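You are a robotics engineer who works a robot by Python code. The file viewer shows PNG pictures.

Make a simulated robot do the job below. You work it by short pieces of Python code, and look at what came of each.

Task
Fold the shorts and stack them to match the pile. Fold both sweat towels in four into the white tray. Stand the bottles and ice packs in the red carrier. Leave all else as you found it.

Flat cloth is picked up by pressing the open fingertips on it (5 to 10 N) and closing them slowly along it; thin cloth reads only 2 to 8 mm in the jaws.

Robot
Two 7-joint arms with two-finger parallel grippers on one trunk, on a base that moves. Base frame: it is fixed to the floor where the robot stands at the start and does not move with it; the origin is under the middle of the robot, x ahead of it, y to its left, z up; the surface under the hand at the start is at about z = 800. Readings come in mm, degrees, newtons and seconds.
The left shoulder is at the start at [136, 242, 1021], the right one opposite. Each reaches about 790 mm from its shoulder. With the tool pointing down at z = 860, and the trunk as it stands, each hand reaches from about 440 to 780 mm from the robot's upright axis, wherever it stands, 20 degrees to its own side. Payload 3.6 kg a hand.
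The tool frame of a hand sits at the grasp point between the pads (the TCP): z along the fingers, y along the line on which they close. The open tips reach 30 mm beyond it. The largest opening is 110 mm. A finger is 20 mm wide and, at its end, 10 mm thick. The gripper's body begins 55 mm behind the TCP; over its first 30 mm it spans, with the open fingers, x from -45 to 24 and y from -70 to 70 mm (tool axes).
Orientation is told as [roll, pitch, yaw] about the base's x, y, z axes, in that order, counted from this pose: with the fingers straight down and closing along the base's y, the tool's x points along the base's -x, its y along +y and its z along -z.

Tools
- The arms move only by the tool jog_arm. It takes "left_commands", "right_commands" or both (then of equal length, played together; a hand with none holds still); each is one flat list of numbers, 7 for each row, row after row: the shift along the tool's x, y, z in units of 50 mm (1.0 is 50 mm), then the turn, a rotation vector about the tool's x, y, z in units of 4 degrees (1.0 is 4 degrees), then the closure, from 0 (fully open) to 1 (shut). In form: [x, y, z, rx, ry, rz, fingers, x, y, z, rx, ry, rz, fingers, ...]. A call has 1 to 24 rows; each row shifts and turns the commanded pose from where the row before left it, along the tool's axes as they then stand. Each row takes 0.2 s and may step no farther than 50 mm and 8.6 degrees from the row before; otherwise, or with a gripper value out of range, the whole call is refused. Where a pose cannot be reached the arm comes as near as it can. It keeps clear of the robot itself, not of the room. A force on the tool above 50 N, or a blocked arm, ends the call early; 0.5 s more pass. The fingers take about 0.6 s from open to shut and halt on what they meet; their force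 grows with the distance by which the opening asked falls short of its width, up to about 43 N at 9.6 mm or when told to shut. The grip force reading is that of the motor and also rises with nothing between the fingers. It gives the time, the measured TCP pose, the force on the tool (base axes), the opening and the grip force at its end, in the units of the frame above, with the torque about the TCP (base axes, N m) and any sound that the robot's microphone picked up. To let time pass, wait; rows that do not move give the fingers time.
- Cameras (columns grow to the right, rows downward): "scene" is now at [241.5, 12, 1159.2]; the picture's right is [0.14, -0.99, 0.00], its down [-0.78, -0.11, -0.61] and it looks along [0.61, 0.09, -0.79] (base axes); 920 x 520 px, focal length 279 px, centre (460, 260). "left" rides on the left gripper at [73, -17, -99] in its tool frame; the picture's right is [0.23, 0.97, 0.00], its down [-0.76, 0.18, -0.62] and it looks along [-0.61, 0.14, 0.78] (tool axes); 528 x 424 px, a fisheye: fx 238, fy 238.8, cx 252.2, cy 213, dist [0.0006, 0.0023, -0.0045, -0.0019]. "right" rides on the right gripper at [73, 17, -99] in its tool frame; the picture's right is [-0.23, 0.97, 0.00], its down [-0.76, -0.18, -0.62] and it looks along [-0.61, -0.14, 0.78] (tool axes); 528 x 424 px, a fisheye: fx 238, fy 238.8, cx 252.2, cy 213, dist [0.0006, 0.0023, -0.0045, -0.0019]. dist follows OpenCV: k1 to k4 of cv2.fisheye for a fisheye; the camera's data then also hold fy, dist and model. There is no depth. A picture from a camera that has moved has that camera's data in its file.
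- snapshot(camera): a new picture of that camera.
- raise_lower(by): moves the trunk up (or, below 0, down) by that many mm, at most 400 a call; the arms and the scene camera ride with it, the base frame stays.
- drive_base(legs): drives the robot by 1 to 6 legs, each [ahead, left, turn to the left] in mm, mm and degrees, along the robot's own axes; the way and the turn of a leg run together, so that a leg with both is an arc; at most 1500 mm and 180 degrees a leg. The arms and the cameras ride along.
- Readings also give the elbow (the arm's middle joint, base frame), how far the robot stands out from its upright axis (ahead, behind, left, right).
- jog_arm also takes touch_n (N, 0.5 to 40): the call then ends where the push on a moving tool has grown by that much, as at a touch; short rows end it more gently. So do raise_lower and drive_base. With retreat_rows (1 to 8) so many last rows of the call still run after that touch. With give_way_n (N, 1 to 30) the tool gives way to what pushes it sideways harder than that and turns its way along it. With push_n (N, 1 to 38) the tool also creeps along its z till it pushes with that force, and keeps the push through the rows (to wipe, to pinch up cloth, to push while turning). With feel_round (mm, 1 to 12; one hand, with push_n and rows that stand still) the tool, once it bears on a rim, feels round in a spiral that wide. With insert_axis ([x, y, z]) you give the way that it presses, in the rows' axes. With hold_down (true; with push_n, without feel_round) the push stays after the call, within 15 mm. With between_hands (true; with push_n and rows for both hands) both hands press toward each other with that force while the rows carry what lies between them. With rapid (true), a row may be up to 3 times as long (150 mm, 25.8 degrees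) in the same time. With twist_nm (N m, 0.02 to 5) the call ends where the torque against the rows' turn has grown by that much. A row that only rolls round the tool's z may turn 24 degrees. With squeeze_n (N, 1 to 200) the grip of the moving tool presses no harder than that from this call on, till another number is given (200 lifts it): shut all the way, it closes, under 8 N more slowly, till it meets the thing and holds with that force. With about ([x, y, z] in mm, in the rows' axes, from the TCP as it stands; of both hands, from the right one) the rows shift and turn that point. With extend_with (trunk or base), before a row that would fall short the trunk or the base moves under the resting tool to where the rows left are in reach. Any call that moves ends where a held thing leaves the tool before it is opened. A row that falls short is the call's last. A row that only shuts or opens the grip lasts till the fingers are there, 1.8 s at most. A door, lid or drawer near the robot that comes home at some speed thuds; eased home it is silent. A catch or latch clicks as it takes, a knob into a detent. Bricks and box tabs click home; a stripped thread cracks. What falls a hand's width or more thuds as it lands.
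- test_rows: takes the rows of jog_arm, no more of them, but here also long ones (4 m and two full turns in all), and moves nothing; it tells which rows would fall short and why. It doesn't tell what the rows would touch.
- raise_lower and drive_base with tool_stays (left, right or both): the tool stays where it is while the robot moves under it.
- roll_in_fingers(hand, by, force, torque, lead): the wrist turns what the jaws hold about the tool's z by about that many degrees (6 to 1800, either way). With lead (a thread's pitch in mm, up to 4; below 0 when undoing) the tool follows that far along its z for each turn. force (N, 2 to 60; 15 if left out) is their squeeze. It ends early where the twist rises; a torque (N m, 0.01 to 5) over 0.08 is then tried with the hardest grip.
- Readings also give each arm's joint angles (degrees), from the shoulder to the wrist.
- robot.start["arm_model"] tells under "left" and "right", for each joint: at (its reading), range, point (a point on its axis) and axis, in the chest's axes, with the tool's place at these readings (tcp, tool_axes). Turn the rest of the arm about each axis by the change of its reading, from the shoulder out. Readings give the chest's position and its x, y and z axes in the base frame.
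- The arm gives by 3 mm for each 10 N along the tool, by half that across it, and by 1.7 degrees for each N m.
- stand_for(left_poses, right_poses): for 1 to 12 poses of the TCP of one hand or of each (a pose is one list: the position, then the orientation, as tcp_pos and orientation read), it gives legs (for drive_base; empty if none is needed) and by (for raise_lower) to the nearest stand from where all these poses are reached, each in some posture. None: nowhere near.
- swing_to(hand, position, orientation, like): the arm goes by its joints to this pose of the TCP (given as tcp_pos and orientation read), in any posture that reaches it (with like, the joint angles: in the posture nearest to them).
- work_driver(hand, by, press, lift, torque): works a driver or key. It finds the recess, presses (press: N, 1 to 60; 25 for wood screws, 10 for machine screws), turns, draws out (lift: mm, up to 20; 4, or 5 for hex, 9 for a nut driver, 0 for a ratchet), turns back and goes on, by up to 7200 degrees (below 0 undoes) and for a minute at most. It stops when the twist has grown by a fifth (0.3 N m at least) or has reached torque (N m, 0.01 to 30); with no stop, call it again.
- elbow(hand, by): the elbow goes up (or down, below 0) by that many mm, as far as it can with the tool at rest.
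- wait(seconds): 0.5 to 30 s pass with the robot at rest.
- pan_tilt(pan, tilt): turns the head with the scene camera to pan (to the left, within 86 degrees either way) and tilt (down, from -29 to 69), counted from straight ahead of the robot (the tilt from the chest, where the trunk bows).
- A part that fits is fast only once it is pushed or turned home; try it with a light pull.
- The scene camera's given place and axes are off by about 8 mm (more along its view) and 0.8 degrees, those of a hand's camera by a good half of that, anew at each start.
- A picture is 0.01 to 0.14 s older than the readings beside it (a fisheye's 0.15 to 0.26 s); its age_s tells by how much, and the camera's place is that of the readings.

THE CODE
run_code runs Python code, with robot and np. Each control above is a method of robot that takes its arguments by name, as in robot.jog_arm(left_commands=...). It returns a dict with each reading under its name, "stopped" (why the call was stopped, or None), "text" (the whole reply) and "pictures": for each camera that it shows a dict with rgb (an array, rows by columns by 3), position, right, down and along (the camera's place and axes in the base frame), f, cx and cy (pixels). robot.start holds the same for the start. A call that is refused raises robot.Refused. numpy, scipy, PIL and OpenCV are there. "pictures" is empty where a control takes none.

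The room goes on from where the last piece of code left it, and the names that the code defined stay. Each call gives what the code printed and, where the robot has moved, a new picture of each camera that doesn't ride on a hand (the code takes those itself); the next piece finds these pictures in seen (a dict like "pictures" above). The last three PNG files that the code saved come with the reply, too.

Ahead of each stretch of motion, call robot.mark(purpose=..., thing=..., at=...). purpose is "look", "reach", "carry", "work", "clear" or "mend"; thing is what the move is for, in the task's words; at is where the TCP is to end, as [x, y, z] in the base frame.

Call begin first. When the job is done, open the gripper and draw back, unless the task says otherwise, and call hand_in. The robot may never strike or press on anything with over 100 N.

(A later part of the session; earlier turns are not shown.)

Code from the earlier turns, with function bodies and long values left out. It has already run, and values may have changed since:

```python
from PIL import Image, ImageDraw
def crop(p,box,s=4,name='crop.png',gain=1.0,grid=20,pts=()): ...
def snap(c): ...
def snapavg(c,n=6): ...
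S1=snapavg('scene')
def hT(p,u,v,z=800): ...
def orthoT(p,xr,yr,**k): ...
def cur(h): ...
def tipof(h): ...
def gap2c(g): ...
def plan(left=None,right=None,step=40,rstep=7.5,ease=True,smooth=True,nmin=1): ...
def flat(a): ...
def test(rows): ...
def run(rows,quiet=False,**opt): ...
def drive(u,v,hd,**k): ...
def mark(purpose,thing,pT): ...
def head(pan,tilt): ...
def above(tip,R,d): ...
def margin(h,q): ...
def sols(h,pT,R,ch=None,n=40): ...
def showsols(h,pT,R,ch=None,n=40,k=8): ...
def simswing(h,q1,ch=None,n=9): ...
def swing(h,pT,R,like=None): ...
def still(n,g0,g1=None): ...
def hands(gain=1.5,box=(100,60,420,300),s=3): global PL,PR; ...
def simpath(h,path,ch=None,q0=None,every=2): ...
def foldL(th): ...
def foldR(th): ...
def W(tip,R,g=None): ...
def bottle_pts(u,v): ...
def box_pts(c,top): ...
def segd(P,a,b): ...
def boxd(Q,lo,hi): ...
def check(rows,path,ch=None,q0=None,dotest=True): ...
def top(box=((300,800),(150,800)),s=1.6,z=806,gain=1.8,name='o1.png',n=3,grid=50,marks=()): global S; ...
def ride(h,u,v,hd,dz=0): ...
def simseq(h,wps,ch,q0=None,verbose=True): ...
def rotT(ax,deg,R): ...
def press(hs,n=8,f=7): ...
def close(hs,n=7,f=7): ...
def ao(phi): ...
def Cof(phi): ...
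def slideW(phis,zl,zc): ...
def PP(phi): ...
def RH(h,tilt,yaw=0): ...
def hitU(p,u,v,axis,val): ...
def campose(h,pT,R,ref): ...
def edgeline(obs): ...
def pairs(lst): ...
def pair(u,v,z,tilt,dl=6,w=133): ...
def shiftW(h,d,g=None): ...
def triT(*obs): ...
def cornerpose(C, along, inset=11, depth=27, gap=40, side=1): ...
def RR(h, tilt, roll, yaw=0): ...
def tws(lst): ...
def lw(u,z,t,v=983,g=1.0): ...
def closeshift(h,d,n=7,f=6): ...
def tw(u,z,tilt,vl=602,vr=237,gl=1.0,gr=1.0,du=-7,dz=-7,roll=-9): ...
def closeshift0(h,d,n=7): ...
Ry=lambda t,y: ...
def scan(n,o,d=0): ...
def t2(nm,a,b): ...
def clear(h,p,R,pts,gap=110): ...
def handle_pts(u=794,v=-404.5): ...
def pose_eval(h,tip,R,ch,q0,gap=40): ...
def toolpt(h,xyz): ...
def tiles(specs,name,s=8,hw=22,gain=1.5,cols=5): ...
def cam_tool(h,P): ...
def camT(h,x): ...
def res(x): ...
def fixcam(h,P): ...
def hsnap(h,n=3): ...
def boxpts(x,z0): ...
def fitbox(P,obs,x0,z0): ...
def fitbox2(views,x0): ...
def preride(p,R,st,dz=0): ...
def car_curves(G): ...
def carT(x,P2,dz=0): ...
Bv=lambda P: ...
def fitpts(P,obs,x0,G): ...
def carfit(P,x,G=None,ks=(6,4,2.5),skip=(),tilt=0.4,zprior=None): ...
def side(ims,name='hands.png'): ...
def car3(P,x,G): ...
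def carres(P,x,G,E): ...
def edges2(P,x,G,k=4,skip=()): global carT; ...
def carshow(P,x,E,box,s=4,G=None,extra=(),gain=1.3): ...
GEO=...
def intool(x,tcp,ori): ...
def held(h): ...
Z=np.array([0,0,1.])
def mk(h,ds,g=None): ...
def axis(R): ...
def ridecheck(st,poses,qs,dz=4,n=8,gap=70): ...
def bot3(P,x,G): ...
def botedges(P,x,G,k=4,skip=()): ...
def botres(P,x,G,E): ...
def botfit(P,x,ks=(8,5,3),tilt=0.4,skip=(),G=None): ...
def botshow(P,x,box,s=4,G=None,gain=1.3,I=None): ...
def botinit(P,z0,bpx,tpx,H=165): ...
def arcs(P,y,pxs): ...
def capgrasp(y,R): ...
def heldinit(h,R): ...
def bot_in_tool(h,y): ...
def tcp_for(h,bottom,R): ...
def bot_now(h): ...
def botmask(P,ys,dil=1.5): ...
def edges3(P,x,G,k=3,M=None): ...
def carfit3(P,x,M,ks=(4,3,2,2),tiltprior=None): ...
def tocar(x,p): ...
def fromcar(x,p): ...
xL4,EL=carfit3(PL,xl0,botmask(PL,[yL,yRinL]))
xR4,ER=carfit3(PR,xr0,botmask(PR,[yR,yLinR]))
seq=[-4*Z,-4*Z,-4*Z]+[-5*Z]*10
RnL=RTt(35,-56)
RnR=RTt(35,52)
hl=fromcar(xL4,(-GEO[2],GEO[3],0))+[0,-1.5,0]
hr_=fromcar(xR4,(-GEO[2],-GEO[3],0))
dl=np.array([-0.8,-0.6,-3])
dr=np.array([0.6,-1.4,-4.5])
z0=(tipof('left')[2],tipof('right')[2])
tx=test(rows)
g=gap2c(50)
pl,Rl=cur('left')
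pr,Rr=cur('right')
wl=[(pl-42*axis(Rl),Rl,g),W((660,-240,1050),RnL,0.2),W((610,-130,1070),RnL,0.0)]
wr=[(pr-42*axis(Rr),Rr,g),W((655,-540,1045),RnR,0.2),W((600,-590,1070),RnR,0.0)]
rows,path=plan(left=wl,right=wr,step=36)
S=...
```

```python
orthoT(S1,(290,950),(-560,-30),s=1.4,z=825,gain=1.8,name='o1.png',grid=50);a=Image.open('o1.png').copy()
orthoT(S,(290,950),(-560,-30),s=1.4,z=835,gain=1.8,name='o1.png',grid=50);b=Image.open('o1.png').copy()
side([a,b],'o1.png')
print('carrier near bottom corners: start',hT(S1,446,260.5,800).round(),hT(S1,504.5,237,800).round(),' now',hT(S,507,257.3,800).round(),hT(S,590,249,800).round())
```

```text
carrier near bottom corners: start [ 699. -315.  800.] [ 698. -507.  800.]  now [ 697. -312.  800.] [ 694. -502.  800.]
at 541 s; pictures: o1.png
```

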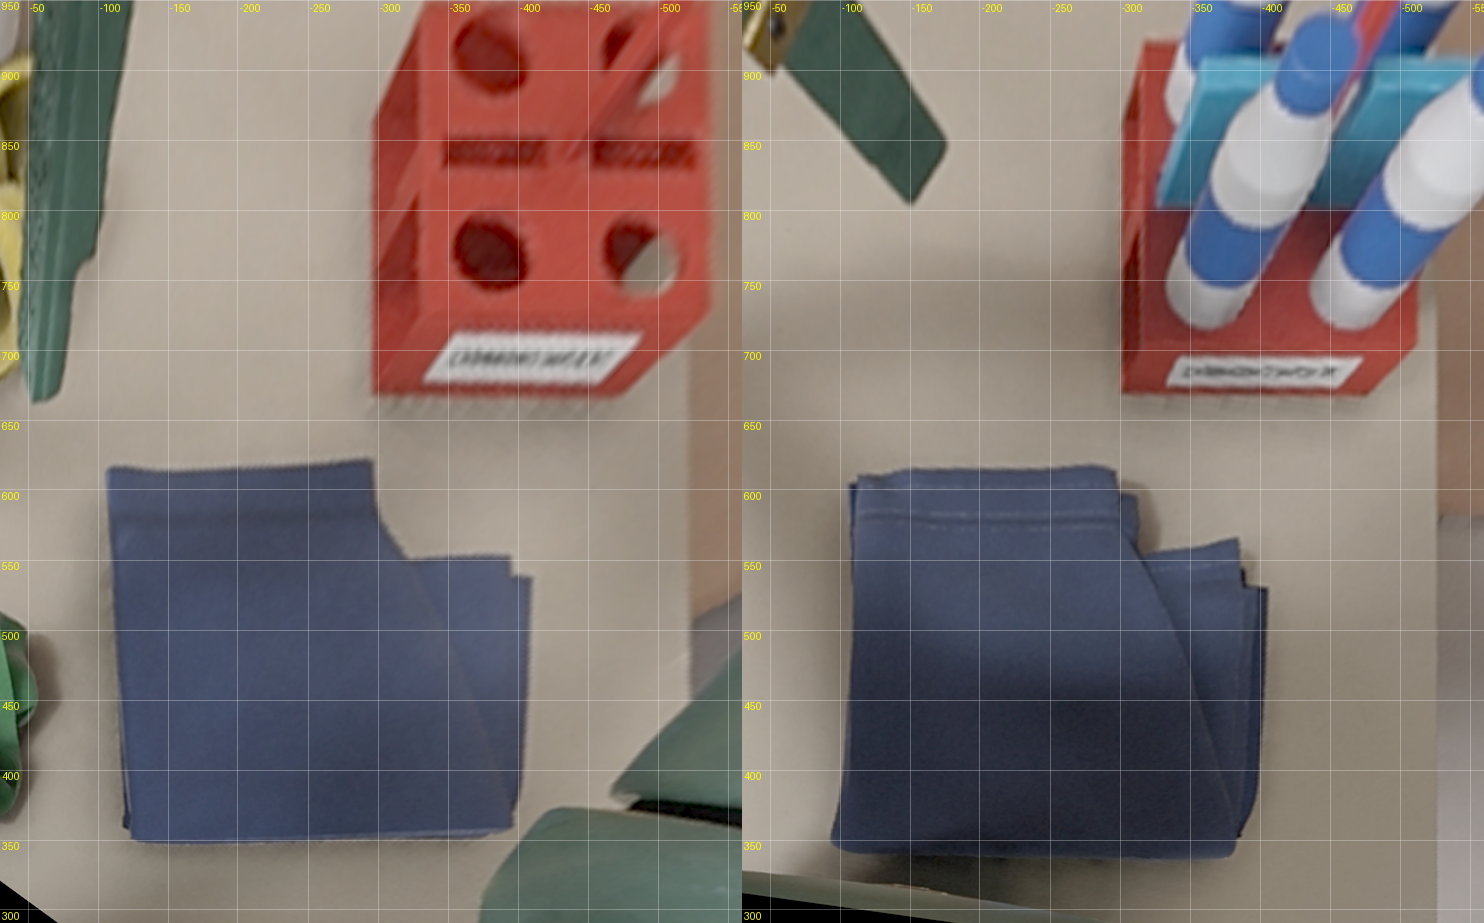

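Request:
hand_in()

```text
Handed in.
```

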